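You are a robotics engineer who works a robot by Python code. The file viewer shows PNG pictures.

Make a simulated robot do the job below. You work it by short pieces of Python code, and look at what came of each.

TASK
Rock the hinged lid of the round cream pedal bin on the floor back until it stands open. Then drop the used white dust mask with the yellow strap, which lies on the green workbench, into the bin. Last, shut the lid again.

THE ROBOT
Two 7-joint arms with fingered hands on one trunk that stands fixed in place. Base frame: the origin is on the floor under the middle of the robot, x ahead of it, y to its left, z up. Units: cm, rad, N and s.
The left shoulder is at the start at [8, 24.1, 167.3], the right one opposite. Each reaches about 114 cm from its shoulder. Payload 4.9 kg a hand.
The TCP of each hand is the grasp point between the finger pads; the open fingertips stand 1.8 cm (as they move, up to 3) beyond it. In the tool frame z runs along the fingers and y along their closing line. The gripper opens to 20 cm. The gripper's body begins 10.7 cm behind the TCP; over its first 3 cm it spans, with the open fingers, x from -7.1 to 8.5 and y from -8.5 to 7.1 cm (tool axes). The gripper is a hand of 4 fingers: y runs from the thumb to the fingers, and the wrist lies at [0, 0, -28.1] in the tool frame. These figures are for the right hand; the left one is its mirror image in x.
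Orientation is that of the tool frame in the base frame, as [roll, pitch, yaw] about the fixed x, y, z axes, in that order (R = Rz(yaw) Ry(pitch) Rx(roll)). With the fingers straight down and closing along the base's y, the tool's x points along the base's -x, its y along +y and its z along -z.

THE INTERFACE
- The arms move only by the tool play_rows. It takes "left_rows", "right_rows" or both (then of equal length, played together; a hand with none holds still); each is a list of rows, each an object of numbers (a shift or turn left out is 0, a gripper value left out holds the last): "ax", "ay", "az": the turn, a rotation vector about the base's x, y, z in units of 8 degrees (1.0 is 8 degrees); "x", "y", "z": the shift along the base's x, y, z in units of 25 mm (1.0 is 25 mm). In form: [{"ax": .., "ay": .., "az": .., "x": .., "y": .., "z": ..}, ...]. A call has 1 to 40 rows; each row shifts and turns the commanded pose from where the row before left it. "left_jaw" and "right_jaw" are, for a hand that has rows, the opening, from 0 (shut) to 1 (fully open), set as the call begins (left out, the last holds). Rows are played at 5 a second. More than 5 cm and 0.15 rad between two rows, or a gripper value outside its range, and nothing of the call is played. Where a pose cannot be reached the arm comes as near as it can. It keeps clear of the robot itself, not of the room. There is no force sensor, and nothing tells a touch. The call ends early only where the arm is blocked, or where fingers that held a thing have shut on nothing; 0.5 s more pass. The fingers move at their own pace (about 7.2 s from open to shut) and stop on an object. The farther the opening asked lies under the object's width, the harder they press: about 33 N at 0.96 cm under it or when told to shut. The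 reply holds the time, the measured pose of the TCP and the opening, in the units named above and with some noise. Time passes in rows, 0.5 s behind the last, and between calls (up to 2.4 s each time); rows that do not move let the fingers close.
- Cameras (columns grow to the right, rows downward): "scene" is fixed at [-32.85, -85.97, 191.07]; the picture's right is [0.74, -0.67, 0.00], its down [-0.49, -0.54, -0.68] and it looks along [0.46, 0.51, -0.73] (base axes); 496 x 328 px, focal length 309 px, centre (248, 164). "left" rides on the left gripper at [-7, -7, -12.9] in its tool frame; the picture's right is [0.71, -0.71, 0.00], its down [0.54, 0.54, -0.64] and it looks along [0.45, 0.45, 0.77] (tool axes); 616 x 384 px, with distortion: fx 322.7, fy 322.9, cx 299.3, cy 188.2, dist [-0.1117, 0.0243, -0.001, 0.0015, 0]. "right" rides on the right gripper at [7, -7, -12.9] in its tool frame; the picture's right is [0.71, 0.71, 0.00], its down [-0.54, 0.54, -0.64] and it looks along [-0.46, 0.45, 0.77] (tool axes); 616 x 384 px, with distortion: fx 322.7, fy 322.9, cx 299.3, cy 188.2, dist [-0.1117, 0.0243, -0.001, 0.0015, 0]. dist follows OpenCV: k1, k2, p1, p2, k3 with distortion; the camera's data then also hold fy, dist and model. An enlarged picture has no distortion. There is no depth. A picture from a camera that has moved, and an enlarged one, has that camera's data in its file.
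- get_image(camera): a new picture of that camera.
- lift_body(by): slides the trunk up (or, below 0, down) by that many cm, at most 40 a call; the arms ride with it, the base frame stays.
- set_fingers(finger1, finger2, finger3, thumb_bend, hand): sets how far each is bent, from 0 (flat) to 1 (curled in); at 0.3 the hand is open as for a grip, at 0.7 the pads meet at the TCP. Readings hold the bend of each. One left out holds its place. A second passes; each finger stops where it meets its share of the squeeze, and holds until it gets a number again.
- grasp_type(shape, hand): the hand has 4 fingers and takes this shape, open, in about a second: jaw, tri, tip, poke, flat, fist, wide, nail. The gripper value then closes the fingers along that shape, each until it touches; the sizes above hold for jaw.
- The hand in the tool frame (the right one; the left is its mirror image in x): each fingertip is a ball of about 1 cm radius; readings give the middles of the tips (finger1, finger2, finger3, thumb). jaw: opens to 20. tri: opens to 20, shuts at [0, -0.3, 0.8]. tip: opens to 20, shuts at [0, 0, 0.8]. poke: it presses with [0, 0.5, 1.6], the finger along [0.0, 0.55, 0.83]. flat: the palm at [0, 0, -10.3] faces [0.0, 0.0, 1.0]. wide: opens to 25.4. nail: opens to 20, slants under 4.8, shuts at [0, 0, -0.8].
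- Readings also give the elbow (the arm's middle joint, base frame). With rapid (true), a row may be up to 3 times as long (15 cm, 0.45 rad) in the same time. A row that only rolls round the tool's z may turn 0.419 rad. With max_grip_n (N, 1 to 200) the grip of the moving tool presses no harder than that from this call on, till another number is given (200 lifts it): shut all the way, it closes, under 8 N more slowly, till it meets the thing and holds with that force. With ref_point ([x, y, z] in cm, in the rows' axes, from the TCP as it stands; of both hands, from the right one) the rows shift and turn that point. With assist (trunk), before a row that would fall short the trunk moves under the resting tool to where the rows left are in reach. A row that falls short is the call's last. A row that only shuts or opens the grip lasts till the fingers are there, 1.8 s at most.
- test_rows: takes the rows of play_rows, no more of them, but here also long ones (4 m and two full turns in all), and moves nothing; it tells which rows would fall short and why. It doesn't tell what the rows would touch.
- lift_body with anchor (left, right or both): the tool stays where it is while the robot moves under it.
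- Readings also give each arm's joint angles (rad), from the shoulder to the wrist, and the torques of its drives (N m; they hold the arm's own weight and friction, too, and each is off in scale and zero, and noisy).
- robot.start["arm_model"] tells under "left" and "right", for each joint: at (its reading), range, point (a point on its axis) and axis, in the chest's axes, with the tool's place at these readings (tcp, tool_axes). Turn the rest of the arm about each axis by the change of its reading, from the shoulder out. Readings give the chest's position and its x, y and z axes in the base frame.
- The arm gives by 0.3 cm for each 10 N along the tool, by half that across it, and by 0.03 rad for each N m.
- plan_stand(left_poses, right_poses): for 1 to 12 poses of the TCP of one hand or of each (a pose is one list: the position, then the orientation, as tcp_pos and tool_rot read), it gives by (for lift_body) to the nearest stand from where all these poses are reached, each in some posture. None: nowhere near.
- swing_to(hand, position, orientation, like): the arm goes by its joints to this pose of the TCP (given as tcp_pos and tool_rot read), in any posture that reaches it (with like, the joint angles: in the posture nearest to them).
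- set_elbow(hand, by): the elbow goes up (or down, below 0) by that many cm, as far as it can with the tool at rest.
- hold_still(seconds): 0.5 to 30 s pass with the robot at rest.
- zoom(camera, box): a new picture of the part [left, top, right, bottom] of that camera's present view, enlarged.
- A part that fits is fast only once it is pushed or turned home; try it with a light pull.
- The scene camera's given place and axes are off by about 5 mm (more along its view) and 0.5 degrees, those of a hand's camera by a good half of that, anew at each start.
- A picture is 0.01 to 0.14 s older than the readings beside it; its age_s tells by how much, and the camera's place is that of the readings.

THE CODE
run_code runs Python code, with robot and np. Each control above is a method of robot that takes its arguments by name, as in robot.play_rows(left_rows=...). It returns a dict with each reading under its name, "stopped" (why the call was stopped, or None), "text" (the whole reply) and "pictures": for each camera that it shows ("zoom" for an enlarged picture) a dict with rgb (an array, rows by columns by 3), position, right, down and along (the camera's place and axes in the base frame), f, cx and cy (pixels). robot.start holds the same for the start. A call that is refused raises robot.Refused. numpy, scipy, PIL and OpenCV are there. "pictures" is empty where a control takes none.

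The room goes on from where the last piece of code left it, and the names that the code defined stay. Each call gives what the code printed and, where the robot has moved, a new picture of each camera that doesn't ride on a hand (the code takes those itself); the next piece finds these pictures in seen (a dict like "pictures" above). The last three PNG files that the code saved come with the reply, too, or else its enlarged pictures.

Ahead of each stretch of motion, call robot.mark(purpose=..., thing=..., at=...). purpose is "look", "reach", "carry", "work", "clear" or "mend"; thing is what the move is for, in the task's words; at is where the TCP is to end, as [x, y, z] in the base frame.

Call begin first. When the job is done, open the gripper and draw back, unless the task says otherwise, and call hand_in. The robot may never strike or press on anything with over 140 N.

Request:
begin()

```text
The code runs in /workdir/runs/start0.
t: 0.0
left_tcp_pos: [58.64, -2.85, 116.52]
left_tool_rot: [3.14, -0.002, 3.14]
left_opening: 20.0
left_shape: jaw
left_bend: [0.3, 0.3, 0.3, 0.3]
left_fingertips: [[-10.93, 0.03, 0.83], [0.0, 11.02, 0.81], [11.05, -0.02, 0.79], [0.04, -11.02, 0.75]]
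left_joint angles: [-1.405, 0.89, 1.477, 1.763, -0.906, -1.763, 1.311]
left_joint torques: [2.23, 23.9, -17.5, 4.02, 0.19, -0.09, -0.22]
left_elbow: [17.99, -9.8, 139.29]
right_tcp_pos: [43.48, -60.87, 109.44]
right_tool_rot: [3.14, -0.002, 3.141]
right_opening: 19.99
right_shape: jaw
right_bend: [0.3, 0.3, 0.3, 0.3]
right_fingertips: [[10.95, -0.03, 0.8], [0.05, 10.95, 0.8], [-10.88, 0.03, 0.77], [0.01, -11.01, 0.75]]
right_joint angles: [1.185, 0.183, -0.433, 1.847, 0.084, -2.009, -2.293]
right_joint torques: [0.19, 19.01, 0.29, 12.27, -0.07, -0.04, 0.08]
right_elbow: [13.86, -34.55, 123.97]
trunk travel left (down, up): [-69.1, 14.9]
chest position: [0.5, -0.37, 167.24]
chest axes: [[1.0, -0.0004, -0.0029], [0.0004, 1.0, 0.0027], [0.0029, -0.0027, 1.0]]
at 0 s; pictures: scene
```

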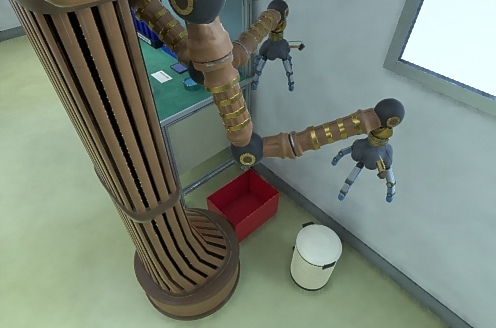

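```python
from PIL import Image
import json
print(robot.start.keys())
print(robot.start["arm_model"])
def save(p,name,scale=1):
    im=Image.fromarray(np.array(p['rgb']).astype(np.uint8))
    if scale!=1: im=im.resize((int(im.width*scale),int(im.height*scale)),Image.LANCZOS)
    im.save(name)
L0=robot.get_image(camera='left')['pictures']['left']
R0=robot.get_image(camera='right')['pictures']['right']
S0=robot.get_image(camera='scene')['pictures']['scene']
save(L0,'l0.png',2);save(R0,'r0.png',2);save(S0,'s0.png',2.5)
for p in (L0,R0,S0): print({k:v for k,v in p.items() if k!='rgb'})
```

```text
dict_keys(['stopped', 'text', 't', 'left_tcp_pos', 'left_tool_rot', 'left_opening', 'left_shape', 'left_bend', 'left_fingertips', 'left_joint angles', 'left_joint torques', 'left_elbow', 'right_tcp_pos', 'right_tool_rot', 'right_opening', 'right_shape', 'right_bend', 'right_fingertips', 'right_joint angles', 'right_joint torques', 'right_elbow', 'trunk travel left (down, up)', 'chest position', 'chest axes', 'pictures', 'arm_model'])
{'left': {'at': [-1.40447, 0.89012, 1.47637, 1.76366, -0.90635, -1.76331, 1.31144], 'range': [[-1.8675, 1.8675], [-1.15192, 2.16421], [-2.56563, 2.56563], [0.03491, 2.56563], [-2.86234, 2.86234], [-2.00713, 2.00713], [-3.00197, 3.00197]], 'point': [[7.48, 24.57, 11.0], [7.51, 24.54, -0.03], [9.26, 14.23, -8.44], [17.45, -9.37, -27.75], [31.29, -9.08, -27.66], [57.9, -2.02, -22.2], [57.93, -2.05, -29.2]], 'axis': [[-0.0029, 0.0027, 1.0], [-0.9862, -0.1655, -0.0024], [-0.1304, 0.7681, 0.6269], [0.0085, -0.6314, 0.7754], [-0.948, -0.2517, -0.1946], [0.2556, -0.9668, 0.0052], [-0.0045, 0.0042, 1.0]], 'slides': [False, False, False, False, False, False, False], 'tcp': [58.03, -2.14, -50.27], 'tool_axes': [[-1.0, 0.0008, -0.0045], [0.0008, 1.0, -0.0042], [0.0045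, -0.0042, -1.0]]}, 'right': {'at': [1.1849, 0.18291, -0.43284, 1.84569, 0.08412, -2.00835, -2.29301], 'range': [[-1.8675, 1.8675], [-1.15192, 2.16421], [-2.56563, 2.56563], [0.03491, 2.56563], [-2.86234, 2.86234], [-2.00713, 2.00713], [-3.00197, 3.00197]], 'point': [[7.48, -23.62, 11.13], [7.51, -23.65, 0.1], [8.47, -25.94, -13.08], [13.7, -34.07, -43.15], [23.75, -43.39, -41.2], [42.76, -60.15, -29.15], [42.8, -60.18, -36.15]], 'axis': [[0.0029, -0.0027, -1.0], [-0.9264, -0.3764, -0.0017], [0.0713, -0.1711, -0.9827], [-0.686, -0.7236, 0.0762], [0.6775, -0.5971, 0.4294], [-0.6613, -0.7501, 0.0003], [0.0045, -0.0043, -1.0]], 'slides': [False, False, False, False, False, False, False], 'tcp': [42.89, -60.27, -57.22], 'tool_axes': [[-1.0, 0.0003, -0.0045], [0.0003, 1.0, -0.0043], [0.0045, -0.0043, -1.0]]}}
{'position': array([ 65.68,  -9.75, 129.42]), 'right': array([-0.707 , -0.7073,  0.0022]), 'down': array([-0.5403,  0.542 ,  0.6436]), 'along': array([-0.4565,  0.4538, -0.7653]), 'f': 322.7, 'cx': 299.3, 'cy': 188.2, 'fy': 322.9, 'dist': array([-0.1117,  0.0243, -0.001 ,  0.0015,  0.    ]), 'model': 'radial', 'age_s': 0.096}
{'position': array([ 36.68, -67.77, 122.38]), 'right': array([-0.7069,  0.7073,  0.0032]), 'down': array([0.5439, 0.5407, 0.6418]), 'along': array([ 0.4522,  0.4553, -0.7669]), 'f': 322.7, 'cx': 299.3, 'cy': 188.2, 'fy': 322.9, 'dist': array([-0.1117,  0.0243, -0.001 ,  0.0015,  0.    ]), 'model': 'radial', 'age_s': 0.077}
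{'position': array([-32.85, -85.97, 191.07]), 'right': array([ 0.7402, -0.6724,  0.    ]), 'down': array([-0.4912, -0.5408, -0.6828]), 'along': array([ 0.4591,  0.5054, -0.7306]), 'f': 309.2, 'cx': 248.0, 'cy': 164.0, 'age_s': 0.07}
at 0 s; pictures: l0.png, r0.png, s0.png
```

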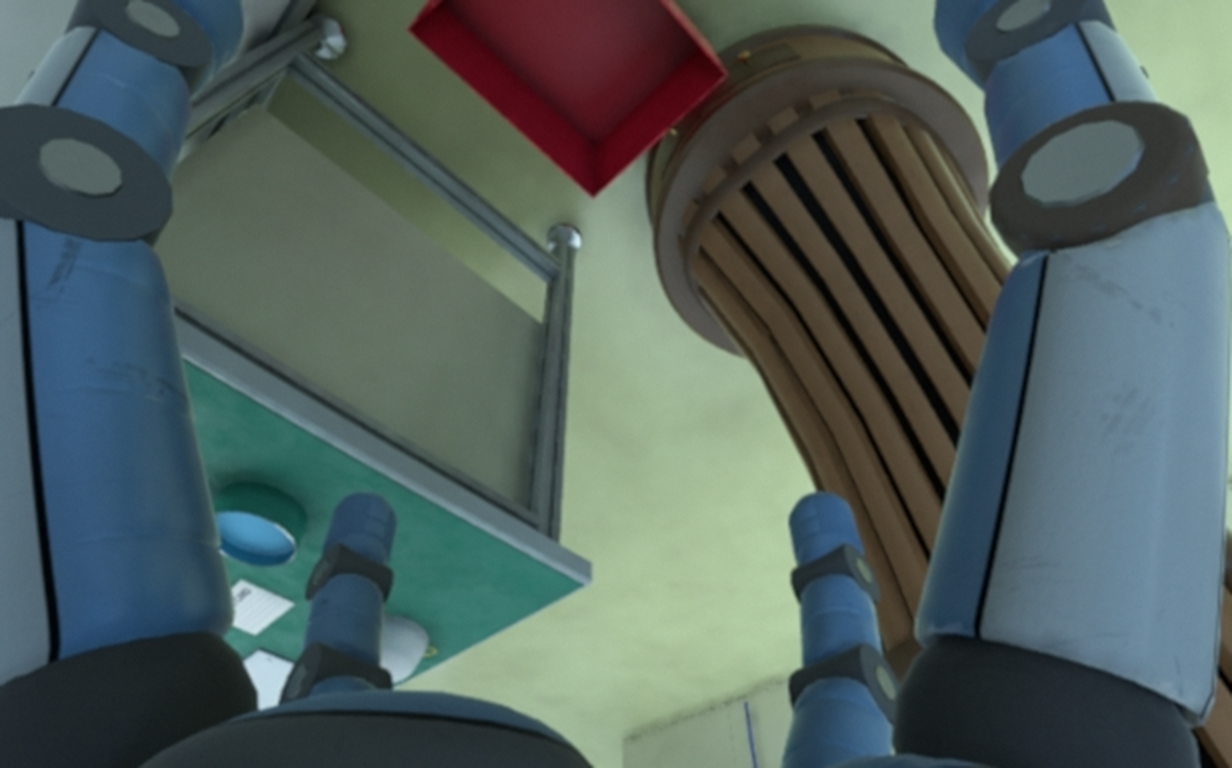

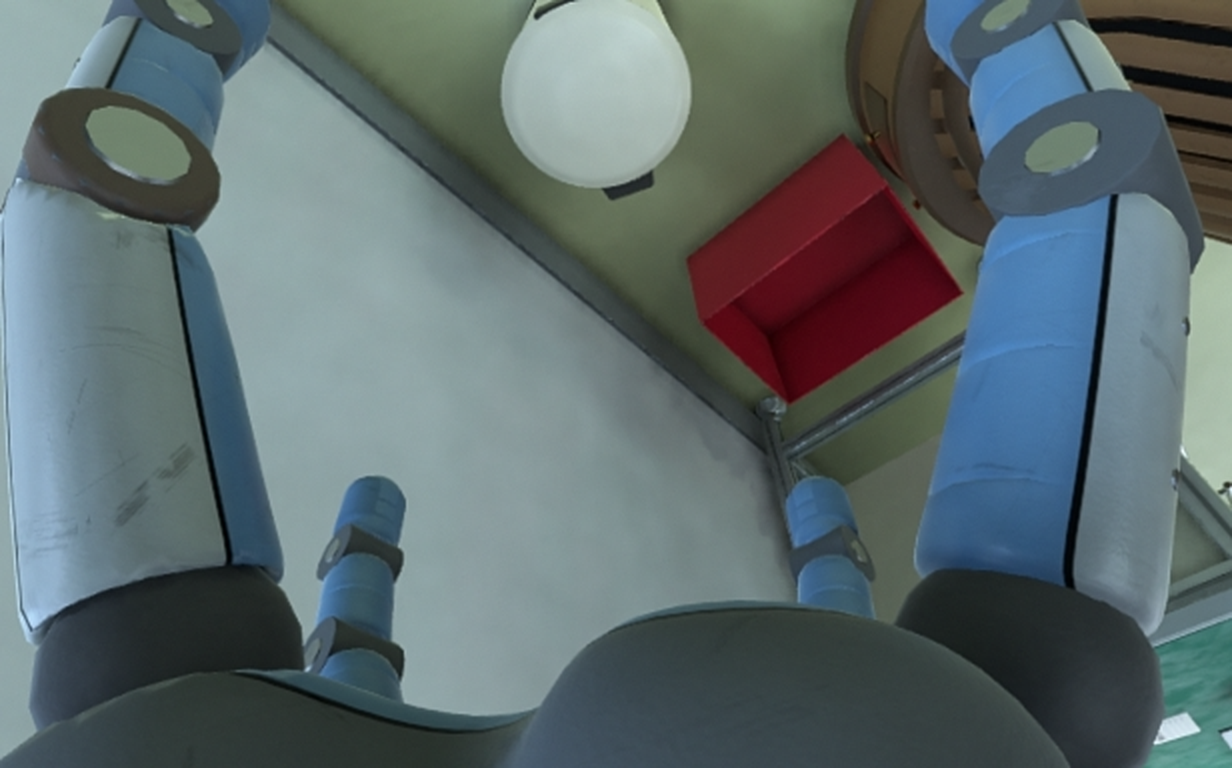

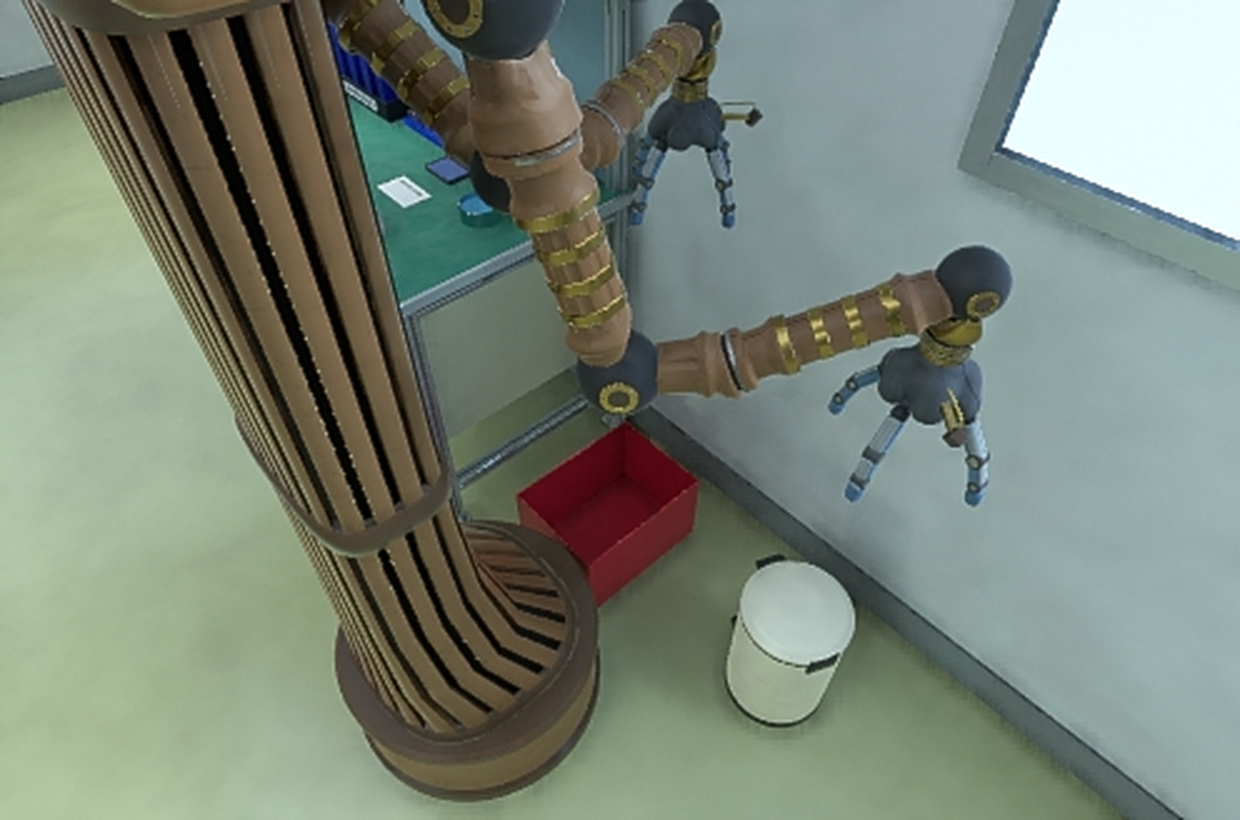

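```python
Z1=robot.zoom(camera='scene',box=[275,210,357,300])['pictures']['zoom']
Z2=robot.zoom(camera='right',box=[230,0,370,120])['pictures']['zoom']
Z3=robot.zoom(camera='left',box=[90,220,310,370])['pictures']['zoom']
save(Z1,'z1.png',1.5);save(Z2,'z2.png',1.5);save(Z3,'z3.png',1.5)
for p in (Z1,Z2,Z3): print(p['rgb'].shape,{k:v for k,v in p.items() if k!='rgb'})
```

```text
(328, 496, 3) {'position': array([-32.85, -85.97, 191.07]), 'right': array([ 0.7402, -0.6724,  0.    ]), 'down': array([-0.4912, -0.5408, -0.6828]), 'along': array([ 0.4591,  0.5054, -0.7306]), 'f': 1126.8, 'cx': 0.2, 'cy': -167.6, 'age_s': 0.07}
(385, 616, 3) {'position': array([ 36.68, -67.77, 122.38]), 'right': array([-0.7069,  0.7073,  0.0032]), 'down': array([0.5439, 0.5407, 0.6418]), 'along': array([ 0.4522,  0.4553, -0.7669]), 'f': 972.6, 'cx': 306.5, 'cy': 591.3, 'age_s': 0.077}
(385, 616, 3) {'position': array([ 65.68,  -9.75, 129.42]), 'right': array([-0.707 , -0.7073,  0.0022]), 'down': array([-0.5403,  0.542 ,  0.6436]), 'along': array([-0.4565,  0.4538, -0.7653]), 'f': 746.0, 'cx': 559.6, 'cy': -73.7, 'age_s': 0.096}
at 0 s; pictures: z1.png, z2.png, z3.png
```

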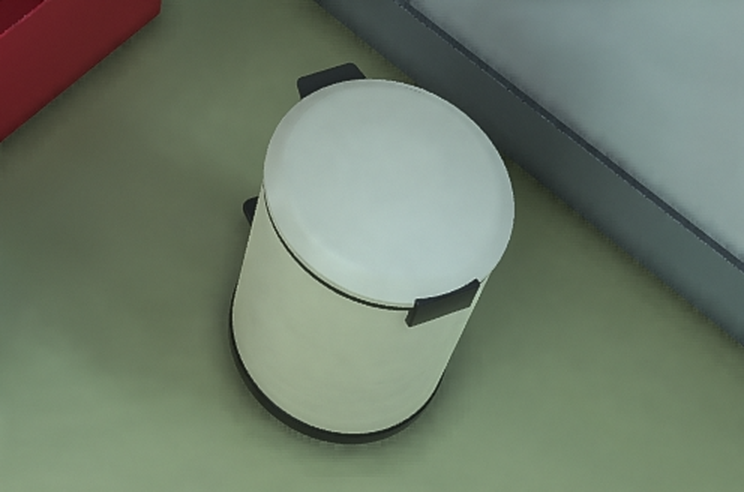

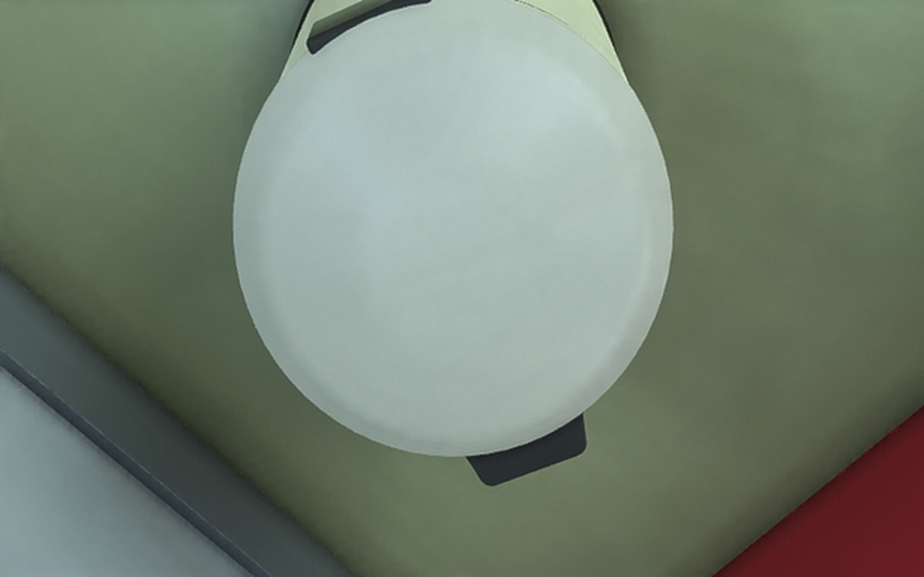

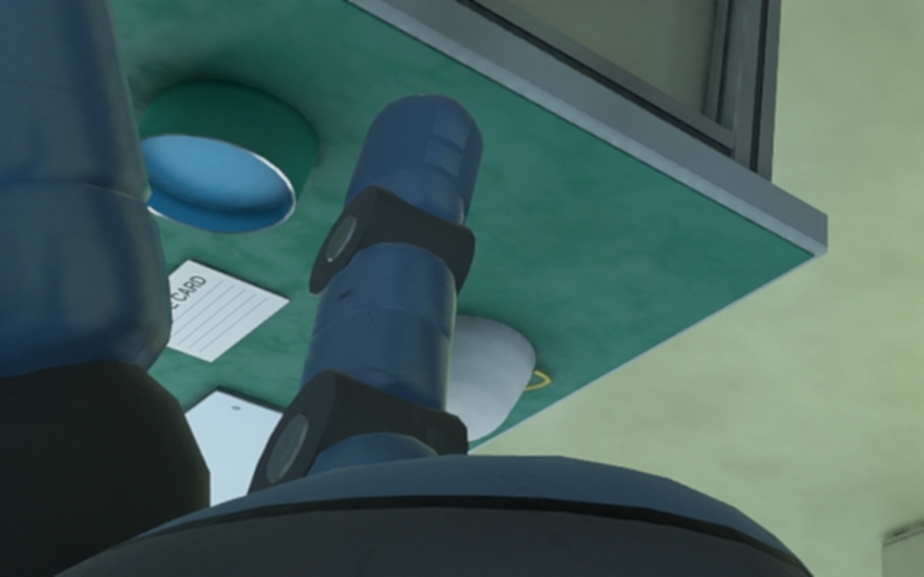

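```python
import cv2
from scipy.spatial.transform import Rotation as Rot
from scipy.optimize import least_squares
np.set_printoptions(precision=3,suppress=True)
def ray(p,u,v,s=1):
    u=(u+0.5)/s-0.5 if s!=1 else u; v=(v+0.5)/s-0.5 if s!=1 else v
    if 'dist' in p and p['dist'] is not None:
        K=np.array([[p['f'],0,p['cx']],[0,p.get('fy',p['f']),p['cy']],[0,0,1]])
        x,y=cv2.undistortPointsIter(np.array([[[u,v]]],float),K,np.array(p['dist']),None,None,(3,50,1e-9))[0,0]
    else:
        x=(u-p['cx'])/p['f'];y=(v-p['cy'])/p['f']
    d=np.array(p['along'])+x*np.array(p['right'])+y*np.array(p['down'])
    return np.array(p['position'],float),d/np.linalg.norm(d)
def proj(p,X,s=1):
    X=np.atleast_2d(X)-np.array(p['position'])
    c=np.stack([X@np.array(p['right']),X@np.array(p['down']),X@np.array(p['along'])],1)
    if 'dist' in p and p['dist'] is not None:
        K=np.array([[p['f'],0,p['cx']],[0,p.get('fy',p['f']),p['cy']],[0,0,1]])
        uv=cv2.projectPoints(c,np.zeros(3),np.zeros(3),K,np.array(p['dist']))[0][:,0]
    else:
        uv=c[:,:2]/c[:,2:]*p['f']+[p['cx'],p['cy']]
    return (uv+0.5)*s-0.5
def tri(*rays):
    A=np.zeros((3,3));b=np.zeros(3)
    for o,d in rays:
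        M=np.eye(3)-np.outer(d,d);A+=M;b+=M@o
    X=np.linalg.solve(A,b)
    return X,[np.linalg.norm(np.cross(X-o,d)) for o,d in rays]
def onz(r,z):
    o,d=r;return o+d*(z-o[2])/d[2]
print('tab corner',tri(ray(Z1,297,78,1.5),ray(Z2,587,453,1.5)))
print('tab corner',tri(ray(Z1,354,62,1.5),ray(Z2,487,488,1.5)))
print('hinge corner',tri(ray(Z1,478,279,1.5),ray(Z2,313,54,1.5)))
print('hinge corner',tri(ray(Z1,416,300,1.5),ray(Z2,431,1,1.5)))
# bench
print('card', tri(ray(S0,378,186,2.5),ray(Z3,211,362,1.5)), tri(ray(S0,404,208,2.5),ray(Z3,289,299,1.5)), tri(ray(S0,431,195,2.5),ray(Z3,189,260,1.5)))
print('bin bottom', [onz(ray(Z1,u,v,1.5),0) for u,v in [(229,330),(250,390),(300,433),(350,444),(400,432),(430,405)]])
print('wall', [onz(ray(S0,u,v,2.5),0) for u,v in [(700,480),(860,605),(1150,820)]])
print('red box top',[tri(ray(S0,*a,2.5),ray(R0,*b,2)) for a,b in [((518,496),(962,293)),((629,424),(790,404)),((697,479),(701,322)),((588,567),(888,187))]])
Z4=robot.zoom(camera='scene',box=[290,217,347,275])['pictures']['zoom']
Z5=robot.zoom(camera='scene',box=[120,0,270,140])['pictures']['zoom']
Z6=robot.zoom(camera='scene',box=[312,250,347,275])['pictures']['zoom']
save(Z4,'z1.png',2);save(Z5,'z2.png',2);save(Z6,'z3.png',2)
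```

```text
tab corner (array([ 58.501, -33.773,  31.103]), [np.float64(0.06578801744575735), np.float64(0.06578801744575877)])
tab corner (array([ 64.9  , -36.565,  30.806]), [np.float64(0.06649876606276516), np.float64(0.06649876606275648)])
hinge corner (array([ 53.528, -61.64 ,  32.408]), [np.float64(0.16476909102906195), np.float64(0.16476909102906356)])
hinge corner (array([ 47.224, -58.85 ,  32.378]), [np.float64(0.14612675408874), np.float64(0.14612675408874473)])
card (array([40.133, 86.636, 85.597]), [np.float64(0.32190256542054707), np.float64(0.32190256542052126)]) (array([40.053, 74.172, 85.123]), [np.float64(0.23147207567592706), np.float64(0.2314720756759491)]) (array([47.834, 73.846, 85.543]), [np.float64(0.3870299579121597), np.float64(0.3870299579121602)])
bin bottom [array([ 44.391, -40.73 ,   0.   ]), array([ 40.908, -47.158,   0.   ]), array([ 41.419, -54.212,   0.   ]), array([ 44.626, -58.774,   0.   ]), array([ 49.817, -61.69 ,   0.   ]), array([ 54.75 , -62.057,   0.   ])]
wall [array([85.634,  7.666,  0.   ]), array([ 86.759, -51.79 ,   0.   ]), array([  90.641, -128.185,    0.   ])]
red box top [(array([32.699, 28.447, 19.045]), [np.float64(0.17674513791927618), np.float64(0.1767451379192895)]), (array([72.727, 26.574, 20.787]), [np.float64(0.3984606671925125), np.float64(0.3984606671924838)]), (array([75.02 ,  0.224, 15.996]), [np.float64(0.4302994993129362), np.float64(0.43029949931293154)]), (array([32.464, -1.414, 18.731]), [np.float64(0.3009584516865413), np.float64(0.3009584516865232)])]
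at 0 s; pictures: z1.png, z2.png, z3.png
```

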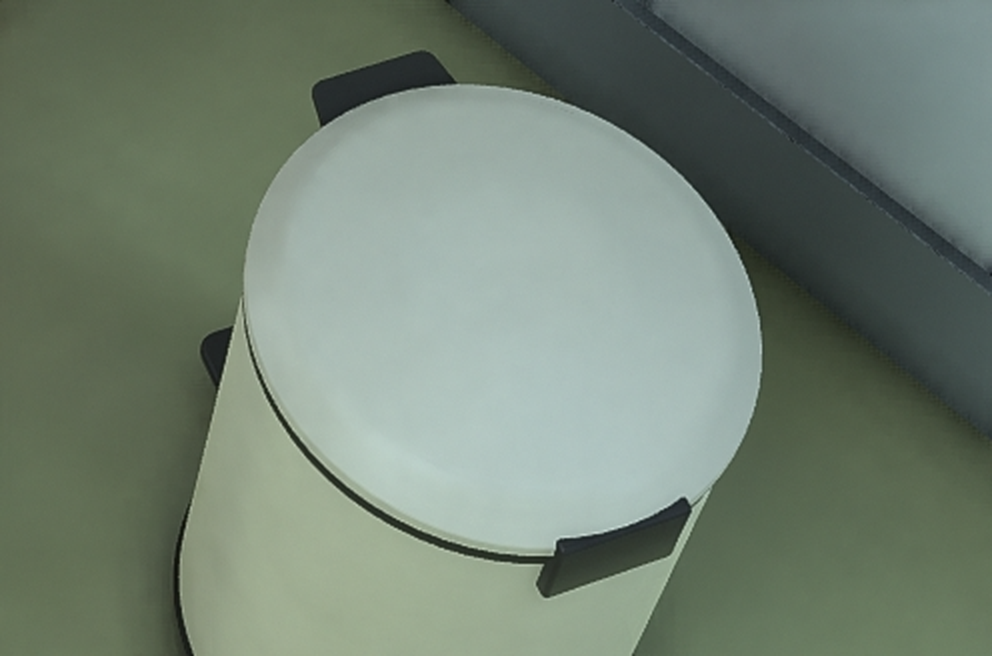

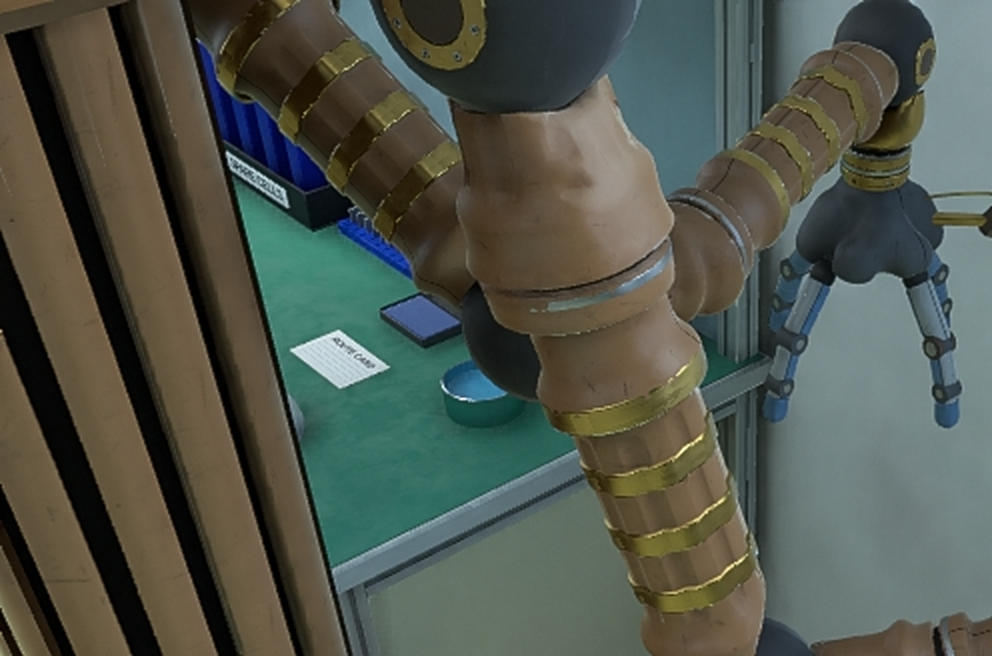

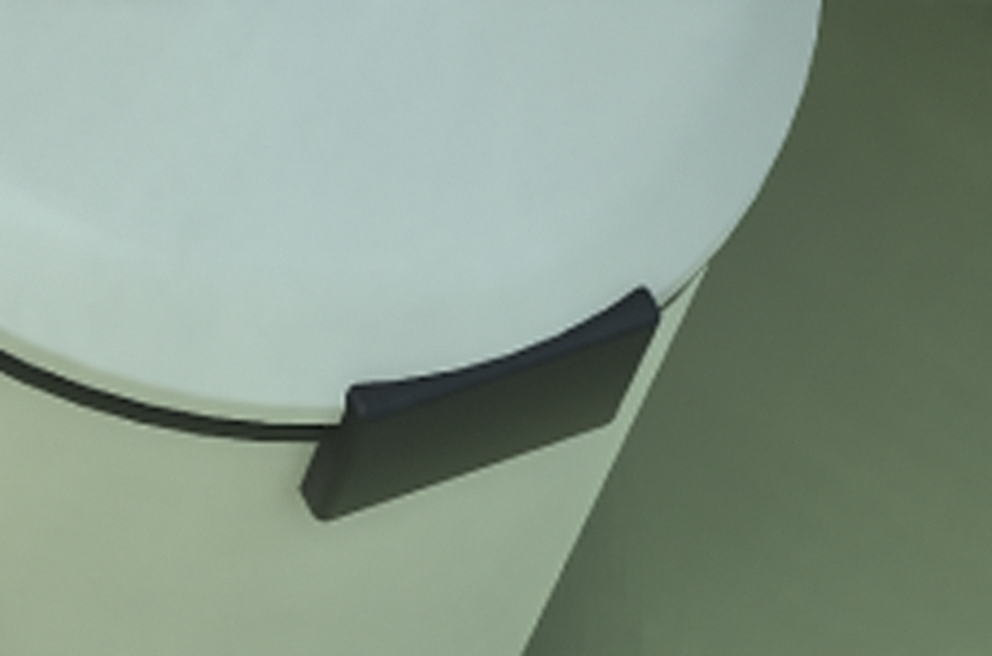

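```python
a=[(244,280),(252,215),(290,152),(380,97),(470,84),(560,101),(640,140),(710,206),(752,285),(762,350),(748,430),(712,487),(500,549),(400,512),(320,446),(265,360)]
b=[(233,220),(247,135),(285,73),(530,8),(595,47),(640,105),(673,220),(660,300),(620,372),(540,437),(450,457),(370,440),(295,388),(250,315)]
rs=[ray(Z4,*q,2) for q in a]+[ray(Z2,*q,1.5) for q in b]
f=lambda x:[np.linalg.norm(onz(r,x[2])[:2]-x[:2])-x[3] for r in rs]
s=least_squares(f,[55,-48,32,12]);print(s.x,np.round(s.fun,2))
for z in (31,32):
  print(z,[onz(ray(Z4,*q,2),z) for q in [(322,126),(311,86),(429,48),(457,83)]])
  print(z,[onz(ray(Z2,*q,1.5),z) for q in [(583,414),(587,453),(487,488),(466,457)]])
print('hinge',[onz(ray(Z6,*q,2),32.4) for q in [(347,387),(362,415),(660,318),(643,286)]])
c=[(229,330),(250,390),(300,433),(350,444),(400,432),(430,405)]
for z in (0,0.5,1):
  s2=least_squares(lambda x:[np.linalg.norm(onz(ray(Z1,*q,1.5),z)[:2]-x[:2])-x[2] for q in c],[55,-48,12]);print(s2.x,s2.fun)
print('bench corner',onz(ray(Z3,826,253,1.5),85.4),onz(ray(Z3,350,2,1.5),85.4),onz(ray(Z3,470,452,1.5),85.4))
print('mask',[onz(ray(Z3,*q,1.5),85.4) for q in [(460,315),(510,325),(536,360),(549,380)]], onz(ray(Z3,480,438,1.5),90),onz(ray(Z5,304,425,2),85.4))
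print('tin',[onz(ray(Z3,*q,1.5),85.4) for q in [(225,80),(318,150)]])
print('white',[onz(ray(Z3,*q,1.5),85.4) for q in [(217,390),(283,412)]])
```

```text
[ 55.502 -48.999  31.498  12.942] [ 0.12  0.3   0.29  0.12  0.05 -0.08 -0.09 -0.16 -0.22 -0.3  -0.23 -0.13
 -0.01 -0.13 -0.28 -0.21  0.18  0.36  0.28  0.15  0.15  0.02 -0.01 -0.13
 -0.25 -0.14 -0.02  0.04  0.16  0.15]
31 [array([ 56.923, -35.768,  31.   ]), array([ 58.343, -33.777,  31.   ]), array([ 64.796, -36.465,  31.   ]), array([ 64.21 , -38.858,  31.   ])]
31 [array([ 56.946, -35.939,  31.   ]), array([ 58.511, -33.805,  31.   ]), array([ 64.826, -36.701,  31.   ]), array([ 64.291, -39.216,  31.   ])]
32 [array([ 56.362, -36.081,  32.   ]), array([ 57.774, -34.103,  32.   ]), array([ 64.186, -36.775,  32.   ]), array([ 63.604, -39.152,  32.   ])]
32 [array([ 56.724, -36.288,  32.   ]), array([ 58.273, -34.176,  32.   ]), array([ 64.518, -37.041,  32.   ]), array([ 63.989, -39.529,  32.   ])]
hinge [array([ 47.156, -58.605,  32.4  ]), array([ 46.905, -59.189,  32.4  ]), array([ 53.13 , -62.012,  32.4  ]), array([ 53.44 , -61.348,  32.4  ])]
[ 53.107 -49.667  12.481] [ 0.002 -0.027  0.059 -0.036 -0.016  0.017]
[ 52.882 -49.762  12.449] [ 0.002 -0.027  0.059 -0.036 -0.016  0.017]
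[ 52.657 -49.857  12.416] [ 0.002 -0.026  0.059 -0.036 -0.016  0.017]
bench corner [16.365 40.76  85.4  ] [53.048 41.549 85.4  ] [16.505 85.707 85.4  ]
mask [array([30.056, 66.21 , 85.4  ]), array([26.542, 64.787, 85.4  ]), array([21.986, 67.869, 85.4  ]), array([19.319, 69.852, 85.4  ])] [22.467 73.062 90.   ] [32.285 69.86  85.4  ]
tin [array([54.958, 52.856, 85.4  ]), array([47.647, 55.187, 85.4  ])]
white [array([37.668, 90.44 , 85.4  ]), array([31.957, 90.254, 85.4  ])]
at 0 s; pictures: none, as the robot has not moved
```

```python
ZA=robot.zoom(camera='scene',box=[322,145,405,210])['pictures']['zoom']
ZB=robot.zoom(camera='scene',box=[235,45,315,98])['pictures']['zoom']
st=robot.start
def pose(r,h): return np.array(r[h+'_tcp_pos'],float),Rot.from_euler('xyz',r[h+'_tool_rot']).as_matrix()
def tips(r,h):
    p,R=pose(r,h);return p+np.array(r[h+'_fingertips'])@R.T
from PIL import ImageDraw
def overlay(p,name,s,pts=(),balls=(),lines=()):
    im=Image.fromarray(np.array(p['rgb']).astype(np.uint8));im=im.resize((int(im.width*s),int(im.height*s)),Image.LANCZOS)
    d=ImageDraw.Draw(im)
    for X in pts:
        u,v=proj(p,X,s)[0];d.ellipse([u-2,v-2,u+2,v+2],fill='red')
    for X in balls:
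        u,v=proj(p,X,s)[0];r=p['f']*s/((X-p['position'])@p['along']);d.ellipse([u-r,v-r,u+r,v+r],outline='red')
    for l in lines:
        d.line([tuple(q) for q in proj(p,np.array(l),s)],fill='magenta')
    im.save(name)
overlay(ZA,'z1.png',2,balls=tips(st,'right'));overlay(ZB,'z2.png',2,balls=tips(st,'left'))
print(proj(ZA,tips(st,'right'),2),proj(ZB,tips(st,'left'),2))
```

```text
[[287.087 513.518]
 [217.217 173.145]
 [647.48  188.246]
 [764.069 532.401]] [[691.    310.93 ]
 [279.573 298.275]
 [266.61  529.784]
 [712.828 542.109]]
at 0 s; pictures: z1.png, z2.png
```

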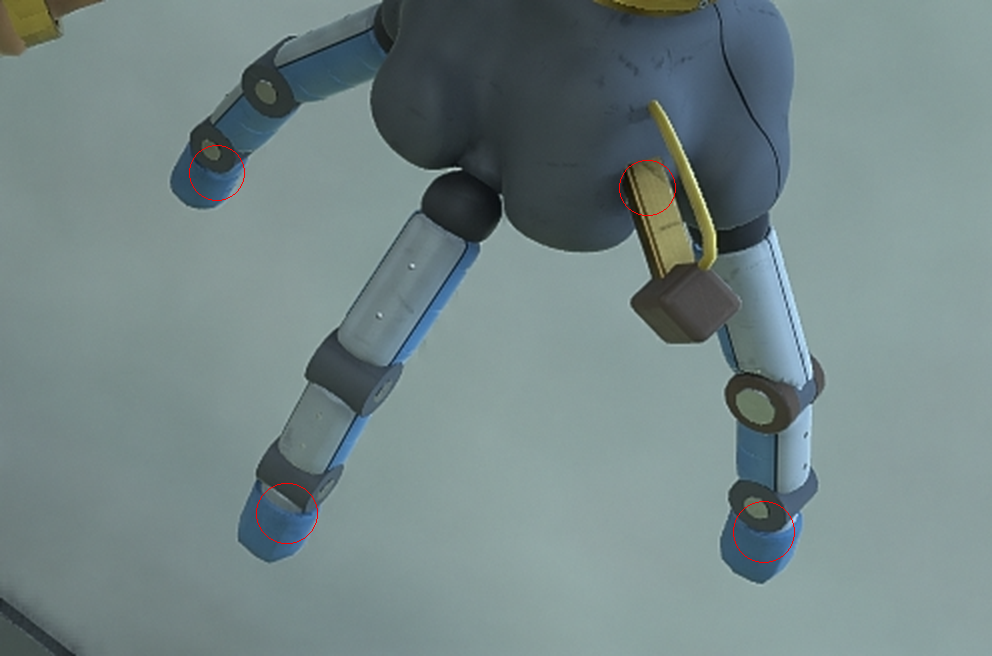

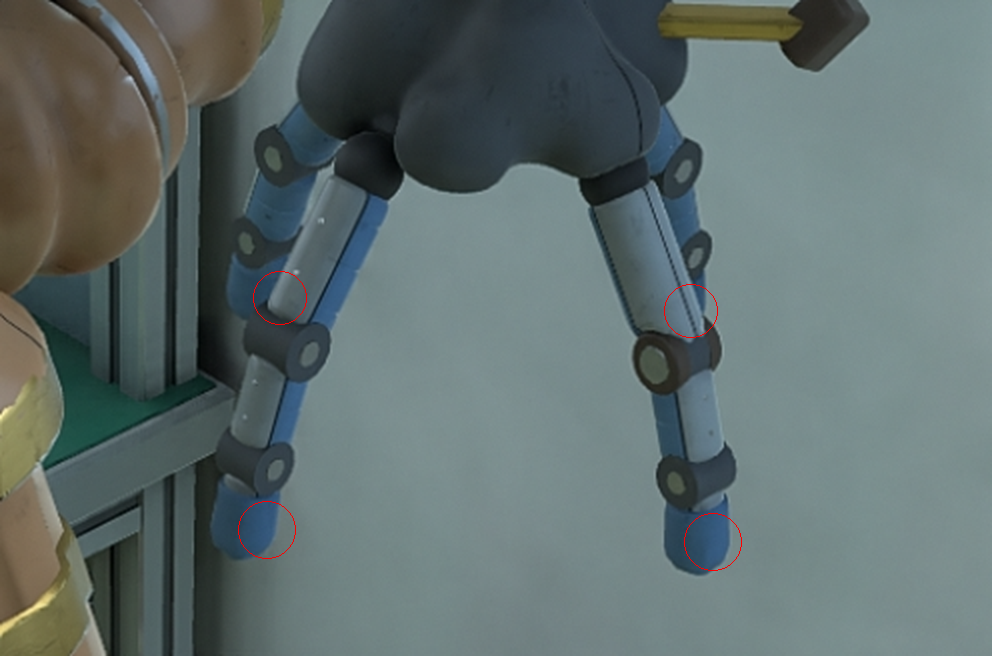

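```python
tr=tips(st,'right');tl=tips(st,'left')
calobs=[(ZA,tr[0],(271,526)),(ZA,tr[1],(201,179)),(ZA,tr[3],(757,546)),(ZB,tl[1],(256,291)),(ZB,tl[2],(244,528)),(ZB,tl[3],(697,544))]
def corr(p,x):
    q=dict(p);R=Rot.from_rotvec(x[:3]).as_matrix()
    for k in('right','down','along'):q[k]=R@np.array(p[k])
    q['position']=np.array(p['position'])+x[3:6];return q
def calres(x):
    r=[]
    for p,X,uv in calobs: r+=list((proj(corr(p,x),X,2)[0]-uv)/3)
    return r+list(x[:3]/0.006)+list(x[3:]/0.5)
sc=least_squares(calres,np.zeros(6));print(sc.x,sc.fun);SC=sc.x
Z1c,Z4c,Z5c,Z6c,S0c=[corr(p,SC) for p in (Z1,Z4,Z5,Z6,S0)]
rs=[ray(Z4c,*q,2) for q in a]+[ray(Z2,*q,1.5) for q in b]
s=least_squares(f,[55,-48,32,12]);print(s.x,np.round(s.fun,2))
s2=least_squares(lambda x:[np.linalg.norm(onz(ray(Z1c,*q,1.5),0)[:2]-x[:2])-x[2] for q in c],[55,-48,12]);print(s2.x)
print('tab corner',tri(ray(Z1c,297,78,1.5),ray(Z2,587,453,1.5)))
print('tab corner',tri(ray(Z1c,354,62,1.5),ray(Z2,487,488,1.5)))
print('hinge corner',tri(ray(Z1c,478,279,1.5),ray(Z2,313,54,1.5)))
print('card', tri(ray(Z5c,291,350,2),ray(Z3,211,362,1.5)), tri(ray(Z5c,338,389,2),ray(Z3,289,299,1.5)), tri(ray(Z5c,390,368,2),ray(Z3,189,260,1.5)))
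print('wall', [onz(ray(S0c,u,v,2.5),0) for u,v in [(700,480),(860,605),(1150,820)]])
AM=st['arm_model']
def fk(h,q):
    m=AM[h];R=np.eye(3);t=np.zeros(3);pts=[]
    for i in range(7):
        P=np.array(m['point'][i]);ax=np.array(m['axis'][i]);ax=ax/np.linalg.norm(ax)
        pts.append(R@P+t)
        Ri=Rot.from_rotvec(ax*(q[i]-m['at'][i])).as_matrix()
        t=R@(P-Ri@P)+t;R=R@Ri
    return R@np.array(m['tcp'])+t,R@np.array(m['tool_axes']).T,np.array(pts)
for h in('left','right'):
    p,R,pts=fk(h,AM[h]['at']);print(np.linalg.norm(pts[3]-pts[1]),np.linalg.norm(pts[5]-pts[3]),R)
def ik(h,p,R,cz,q0,w=0.02):
    C=np.array([0.5,-0.37,cz]);rg=np.array(AM[h]['range'])
    def r(q):
        P,RR,_=fk(h,q)
        return np.r_[(P+C-p),Rot.from_matrix(RR@R.T).as_rotvec()*30,w*(q-q0)]
    s=least_squares(r,np.clip(q0,rg[:,0]+1e-3,rg[:,1]-1e-3),bounds=(rg[:,0],rg[:,1]))
    return s.x,np.linalg.norm(s.fun[:6]),fk(h,s.x)[2]+C
```

```text
[-0.004 -0.002 -0.002  0.882  0.542 -0.518] [ 0.659 -0.272  0.755  0.532 -1.245 -0.36   0.862  1.048  0.185 -0.097
 -0.96  -0.865 -0.65  -0.377 -0.271  1.763  1.084 -1.035]
[ 54.902 -49.817  34.444  12.6  ] [ 0.05  0.19  0.16  0.   -0.02 -0.08 -0.02 -0.01 -0.02 -0.07  0.01  0.11
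  0.16 -0.01 -0.22 -0.21 -0.08  0.07 -0.02 -0.01  0.05 -0.02  0.05 -0.02
 -0.11 -0.02  0.04  0.03  0.05 -0.04]
[ 54.266 -50.088  12.452]
tab corner (array([ 57.695, -35.106,  34.373]), [np.float64(0.045389032875615125), np.float64(0.04538903287562718)])
tab corner (array([ 63.771, -37.912,  34.383]), [np.float64(0.05858656476794971), np.float64(0.05858656476795339)])
hinge corner (array([ 53.098, -62.061,  35.013]), [np.float64(0.09015968096037168), np.float64(0.09015968096034578)])
card (array([40.604, 84.316, 86.159]), [np.float64(0.14348740861269585), np.float64(0.14348740861269293)]) (array([40.501, 72.41 , 85.714]), [np.float64(0.07664409361045975), np.float64(0.07664409361044741)]) (array([48.134, 71.81 , 86.033]), [np.float64(0.139961801365273), np.float64(0.139961801365249)])
wall [array([86.718,  6.972,  0.   ]), array([ 87.889, -52.254,   0.   ]), array([  91.839, -128.572,    0.   ])]
44.91202622906252 41.48526846966282 [[-1.     0.001  0.004]
 [ 0.001  1.    -0.004]
 [-0.004 -0.004 -1.   ]]
44.91608843165219 41.480718412293676 [[-1.     0.     0.004]
 [ 0.     1.    -0.004]
 [-0.004 -0.004 -1.   ]]
at 0 s; pictures: none, as the robot has not moved
```

```python
UZ=np.array([0,0,1.])
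BC=np.array([54.85,-49.85,34.5]);F=np.array([0.405,0.914,0]);F/=np.linalg.norm(F);H=np.cross(F,UZ)
HINGE=BC-12.5*F
RD=np.diag([-1.,1,-1])
def rv(ax,deg): return Rot.from_rotvec(np.array(ax,float)*np.radians(deg)).as_matrix()
def handR(alpha,psi):
    al=np.radians(alpha)
    z=-F*np.cos(al)-UZ*np.sin(al);y=F*np.sin(al)-UZ*np.cos(al)
    z=z*np.cos(np.radians(psi))+H*np.sin(np.radians(psi))
    return np.stack([np.cross(y,z),y,z],1)
for cz in (102,110,118):
  for psi in (0,15):
    q=np.array(AM['right']['at']);print('cz',cz,'psi',psi)
    for th,al in ((0,42),(50,62),(95,85)):
        p=HINGE+rv(H,th)@(26.4*F);R=handR(al,psi);p=p-0.8*R[:,2]
        q,e,pts=ik('right',p,R,cz,q);print('  ',th,p,q,round(e,2),pts[3],round(np.linalg.norm(pts[5]-pts[1]),1))
q=np.array(AM['left']['at'])
for p in ([45,28,112],[33,54,108],[26.5,69,88]):
    q,e,pts=ik('left',np.array(p),RD,167.2,q);print(p,q,round(e,2),pts[3])
dirb=np.array([46.8,-74,0]);dirb/=np.linalg.norm(dirb)
for cz in (102,110,118):
  for tilt in (20,30,40):
    R=rv(np.cross(dirb,UZ),tilt)@rv(UZ,-60)@RD
    q,e,pts=ik('left',np.array([55,-48.5,44]),R,cz,np.array([-1,1,0,1,0,-1,0.]));print(cz,tilt,R[:,2],q,round(e,2),pts[3],round(np.linalg.norm(pts[5]-pts[1]),1))
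```

```text
cz 102 psi 0
   0 [ 60.722 -36.598  35.035] [ 0.305  0.451 -0.697  1.072 -0.366 -1.975 -0.949] 0.0 [ 30.257 -28.308  63.316] 78.2
   50 [ 56.813 -45.42   55.43 ] [-0.471  0.426  0.815  1.828 -0.898 -2.007 -1.894] 0.0 [ 28.242 -17.257  62.573] 59.1
   95 [ 48.882 -63.318  61.596] [-0.099  0.787  1.162  1.885 -0.894 -2.007 -2.596] 0.0 [ 41.16  -24.62   71.797] 57.3
cz 102 psi 15
   0 [ 60.524 -36.533  35.017] [ 0.469  0.291 -0.856  1.303 -0.585 -1.839 -1.007] 0.0 [ 23.315 -28.313  60.09 ] 73.4
   50 [ 56.618 -45.348  55.406] [ 0.459  0.176 -0.352  2.022 -0.527 -2.007 -1.599] 0.0 [ 19.209 -28.018  58.786] 52.8
   95 [ 48.692 -63.236  61.569] [-0.124  0.58   1.13   2.081 -0.495 -2.007 -2.461] 0.0 [ 34.351 -24.614  65.723] 50.7
cz 110 psi 0
   0 [ 60.722 -36.598  35.035] [ 0.179  0.528 -0.659  0.724 -0.277 -1.754 -0.809] 0.0 [ 33.509 -26.131  73.183] 83.4
   50 [ 56.813 -45.42   55.43 ] [-0.046  0.26   0.261  1.716 -0.604 -2.007 -1.608] 0.0 [ 23.53  -24.493  67.953] 62.5
   95 [ 48.882 -63.318  61.596] [-0.03   0.543  1.008  1.814 -0.591 -2.007 -2.357] 0.0 [ 33.207 -26.88   73.027] 59.6
cz 110 psi 15
   0 [ 60.524 -36.533  35.017] [ 0.361  0.343 -0.826  1.027 -0.509 -1.686 -0.84 ] 0.0 [ 25.741 -27.522  68.98 ] 79.0
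   50 [ 56.618 -45.348  55.406] [ 0.698  0.109 -0.6    1.905 -0.494 -1.845 -1.49 ] 0.0 [ 15.965 -27.65   66.043] 56.7
   95 [ 48.692 -63.236  61.569] [ 1.024  0.212 -0.284  2.003  0.065 -1.934 -1.872] 0.0 [ 16.047 -34.9    67.269] 53.4
cz 118 psi 0
   0 [ 60.722 -36.598  35.035] [-0.02   0.685 -0.688  0.192 -0.094 -1.396 -0.672] 1.9 [ 38.82  -20.852  85.569] 86.4
   50 [ 56.813 -45.42   55.43 ] [ 0.152  0.974 -0.032  0.035 -0.477 -1.525 -1.072] 14.38 [ 46.952 -29.906  96.502] 86.1
   95 [ 48.882 -63.318  61.596] [ 0.713  1.123  0.394  0.035 -0.483 -1.531 -1.843] 17.41 [ 38.771 -52.719 102.364] 86.1
cz 118 psi 15
   0 [ 60.524 -36.533  35.017] [ 0.122  0.48  -0.758  0.561 -0.381 -1.45  -0.632] 0.0 [ 31.608 -24.142  79.882] 84.9
   50 [ 56.618 -45.348  55.406] [ 0.538  0.054 -0.416  1.755 -0.512 -1.661 -1.426] 0.0 [ 14.332 -25.882  73.67 ] 61.4
   95 [ 48.692 -63.236  61.569] [ 0.876  0.127 -0.113  1.892  0.023 -1.747 -1.92 ] 0.0 [ 14.746 -31.335  74.299] 57.1
[45, 28, 112] [-1.411  0.619  1.936  2.213 -0.614 -1.898  0.75 ] 0.0 [ 15.867   0.239 129.986]
[33, 54, 108] [-1.101  0.21   2.114  2.107 -0.201 -1.989  0.465] 0.0 [ 14.576  19.197 123.02 ]
[26.5, 69, 88] [-1.128 -0.124  2.203  1.428  0.096 -1.501  0.486] 0.0 [  7.754  32.661 123.069]
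102 20 [ 0.183 -0.289 -0.94 ] [-1.113  0.835  0.315  0.741 -0.193 -1.209  1.418] 0.0 [25.066 -7.453 75.022] 83.2
102 30 [ 0.267 -0.423 -0.866] [-1.191  0.692  0.403  0.971 -0.171 -1.107  1.367] 0.0 [21.283 -4.53  70.076] 79.9
102 40 [ 0.344 -0.543 -0.766] [-1.251  0.581  0.46   1.104 -0.117 -0.95   1.329] 0.0 [18.547 -1.612 66.737] 77.6
110 20 [ 0.183 -0.289 -0.94 ] [-1.018  1.001  0.218  0.193 -0.181 -0.842  1.489] 0.11 [29.735 -9.325 89.395] 86.4
110 30 [ 0.267 -0.423 -0.866] [-1.135  0.726  0.373  0.701 -0.174 -0.882  1.386] 0.0 [23.226 -4.807 79.214] 83.6
110 40 [ 0.344 -0.543 -0.766] [-1.222  0.612  0.492  0.858 -0.13  -0.735  1.302] 0.0 [19.741 -2.204 75.562] 81.7
118 20 [ 0.183 -0.289 -0.94 ] [-1.051  0.918  0.52   0.192 -0.423 -0.688  1.442] 3.56 [28.61  -7.597 93.811] 86.4
118 30 [ 0.267 -0.423 -0.866] [-1.053  0.881  0.534  0.192 -0.4   -0.516  1.413] 1.38 [28.125 -6.801 92.41 ] 86.4
118 40 [ 0.344 -0.543 -0.766] [-1.063  0.78   0.392  0.297 -0.183 -0.369  1.355] 0.0 [26.092 -5.014 89.013] 86.3
at 0 s; pictures: none, as the robot has not moved
```

```python
from scipy.interpolate import CubicSpline, PchipInterpolator
from scipy.spatial.transform import Slerp
last=dict(st)
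def path(wps,n=None,v=3.5,w=0.11,ease=True):
    P=np.array([a for a,b in wps],float);Rs=Rot.from_matrix([b for a,b in wps])
    d=np.maximum(np.linalg.norm(np.diff(P,axis=0),axis=1)/v,(Rs[1:]*Rs[:-1].inv()).magnitude()/w)+1e-6
    s=np.r_[0,np.cumsum(d)]
    if n is None: n=int(np.ceil(s[-1]))+(3 if ease else 0)
    wt=np.ones(n)
    if ease:
        for i in range(n): wt[i]=min(1,(i+0.8)/3.2,(n-i-0.2)/3.2)
    u=np.clip(np.r_[0,np.cumsum(wt)]/wt.sum()*s[-1],0,s[-1])
    PP=(CubicSpline(s,P,bc_type='natural')(u));RR=Slerp(s,Rs)(u).as_matrix()
    return list(zip(PP,RR))
def rows(ps):
    out=[]
    for (p0,R0_),(p1,R1_) in zip(ps[:-1],ps[1:]):
        d=(p1-p0)/2.5;a_=Rot.from_matrix(R1_@R0_.T).as_rotvec()/np.radians(8)
        out.append(dict(x=float(d[0]),y=float(d[1]),z=float(d[2]),ax=float(a_[0]),ay=float(a_[1]),az=float(a_[2])))
    return out
def upd(r,show=True):
    last.update(r)
    if show: print(r['text'])
    return r
def cur(h): return pose(last,h)
def pic(cam): return robot.get_image(camera=cam)['pictures'][cam]
def zoom(cam,box): return robot.zoom(camera=cam,box=[int(round(x)) for x in box])['pictures']['zoom']
ps=path([cur('left'),(np.array([46,28,111.]),RD),(np.array([31,60,106.]),RD)])
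print(len(ps));print(robot.test_rows(left_rows=rows(ps))['text'])
```

```text
24
every row is in reach
left fingertips at the last pose, as now bent (base frame): [[41.9, 60.2, 105.4], [30.9, 71.2, 105.4], [19.9, 60.2, 105.4], [30.9, 49.2, 105.4]]
at 0 s; pictures: scene
```

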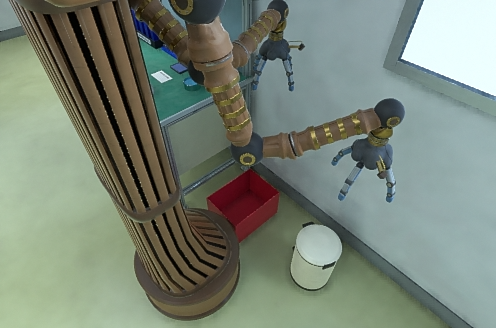

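```python
robot.mark(purpose='reach',thing='white dust mask',at=[26.5,69,88])
upd(robot.play_rows(left_rows=rows(ps)))
L1=pic('left');save(L1,'l1.png',2)
u,v=proj(L1,np.array([26.5,69,87]))[0]
L1z=zoom('left',[u-130,v-90,u+130,v+90]);save(L1z,'l1z.png',2)
```

```text
t: 5.2
left_tcp_pos: [30.97, 60.18, 106.22]
left_tool_rot: [-3.141, -0.004, 3.14]
left_opening: 20.0
left_shape: jaw
left_bend: [0.3, 0.3, 0.3, 0.3]
left_fingertips: [[-10.93, 0.03, 0.83], [0.0, 11.02, 0.81], [11.05, -0.02, 0.79], [0.04, -11.02, 0.75]]
left_joint angles: [-0.49, 0.365, 1.778, 1.986, -0.377, -1.885, 0.147]
left_joint torques: [1.94, 9.31, -7.92, 7.21, 0.16, -0.04, -0.18]
left_elbow: [23.36, 20.34, 125.08]
right_tcp_pos: [43.53, -60.81, 109.47]
right_tool_rot: [3.14, -0.002, 3.141]
right_opening: 19.99
right_shape: jaw
right_bend: [0.3, 0.3, 0.3, 0.3]
right_fingertips: [[10.95, -0.03, 0.8], [0.05, 10.95, 0.8], [-10.88, 0.03, 0.77], [0.01, -11.01, 0.75]]
right_joint angles: [1.185, 0.188, -0.431, 1.838, 0.087, -2.007, -2.293]
right_joint torques: [-0.3, 18.67, 0.83, 11.4, -0.2, -0.25, 0.07]
right_elbow: [14.21, -34.53, 123.92]
left joints allow a turn about the tool's z of: [3.491, -4.014]
trunk travel left (down, up): [-69.1, 14.9]
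chest position: [0.32, -0.12, 167.28]
chest axes: [[1.0, 0.0, -0.0025], [0.0, 1.0, 0.0005], [0.0025, -0.0005, 1.0]]
at 5 s; pictures: scene, l1.png, l1z.png
```

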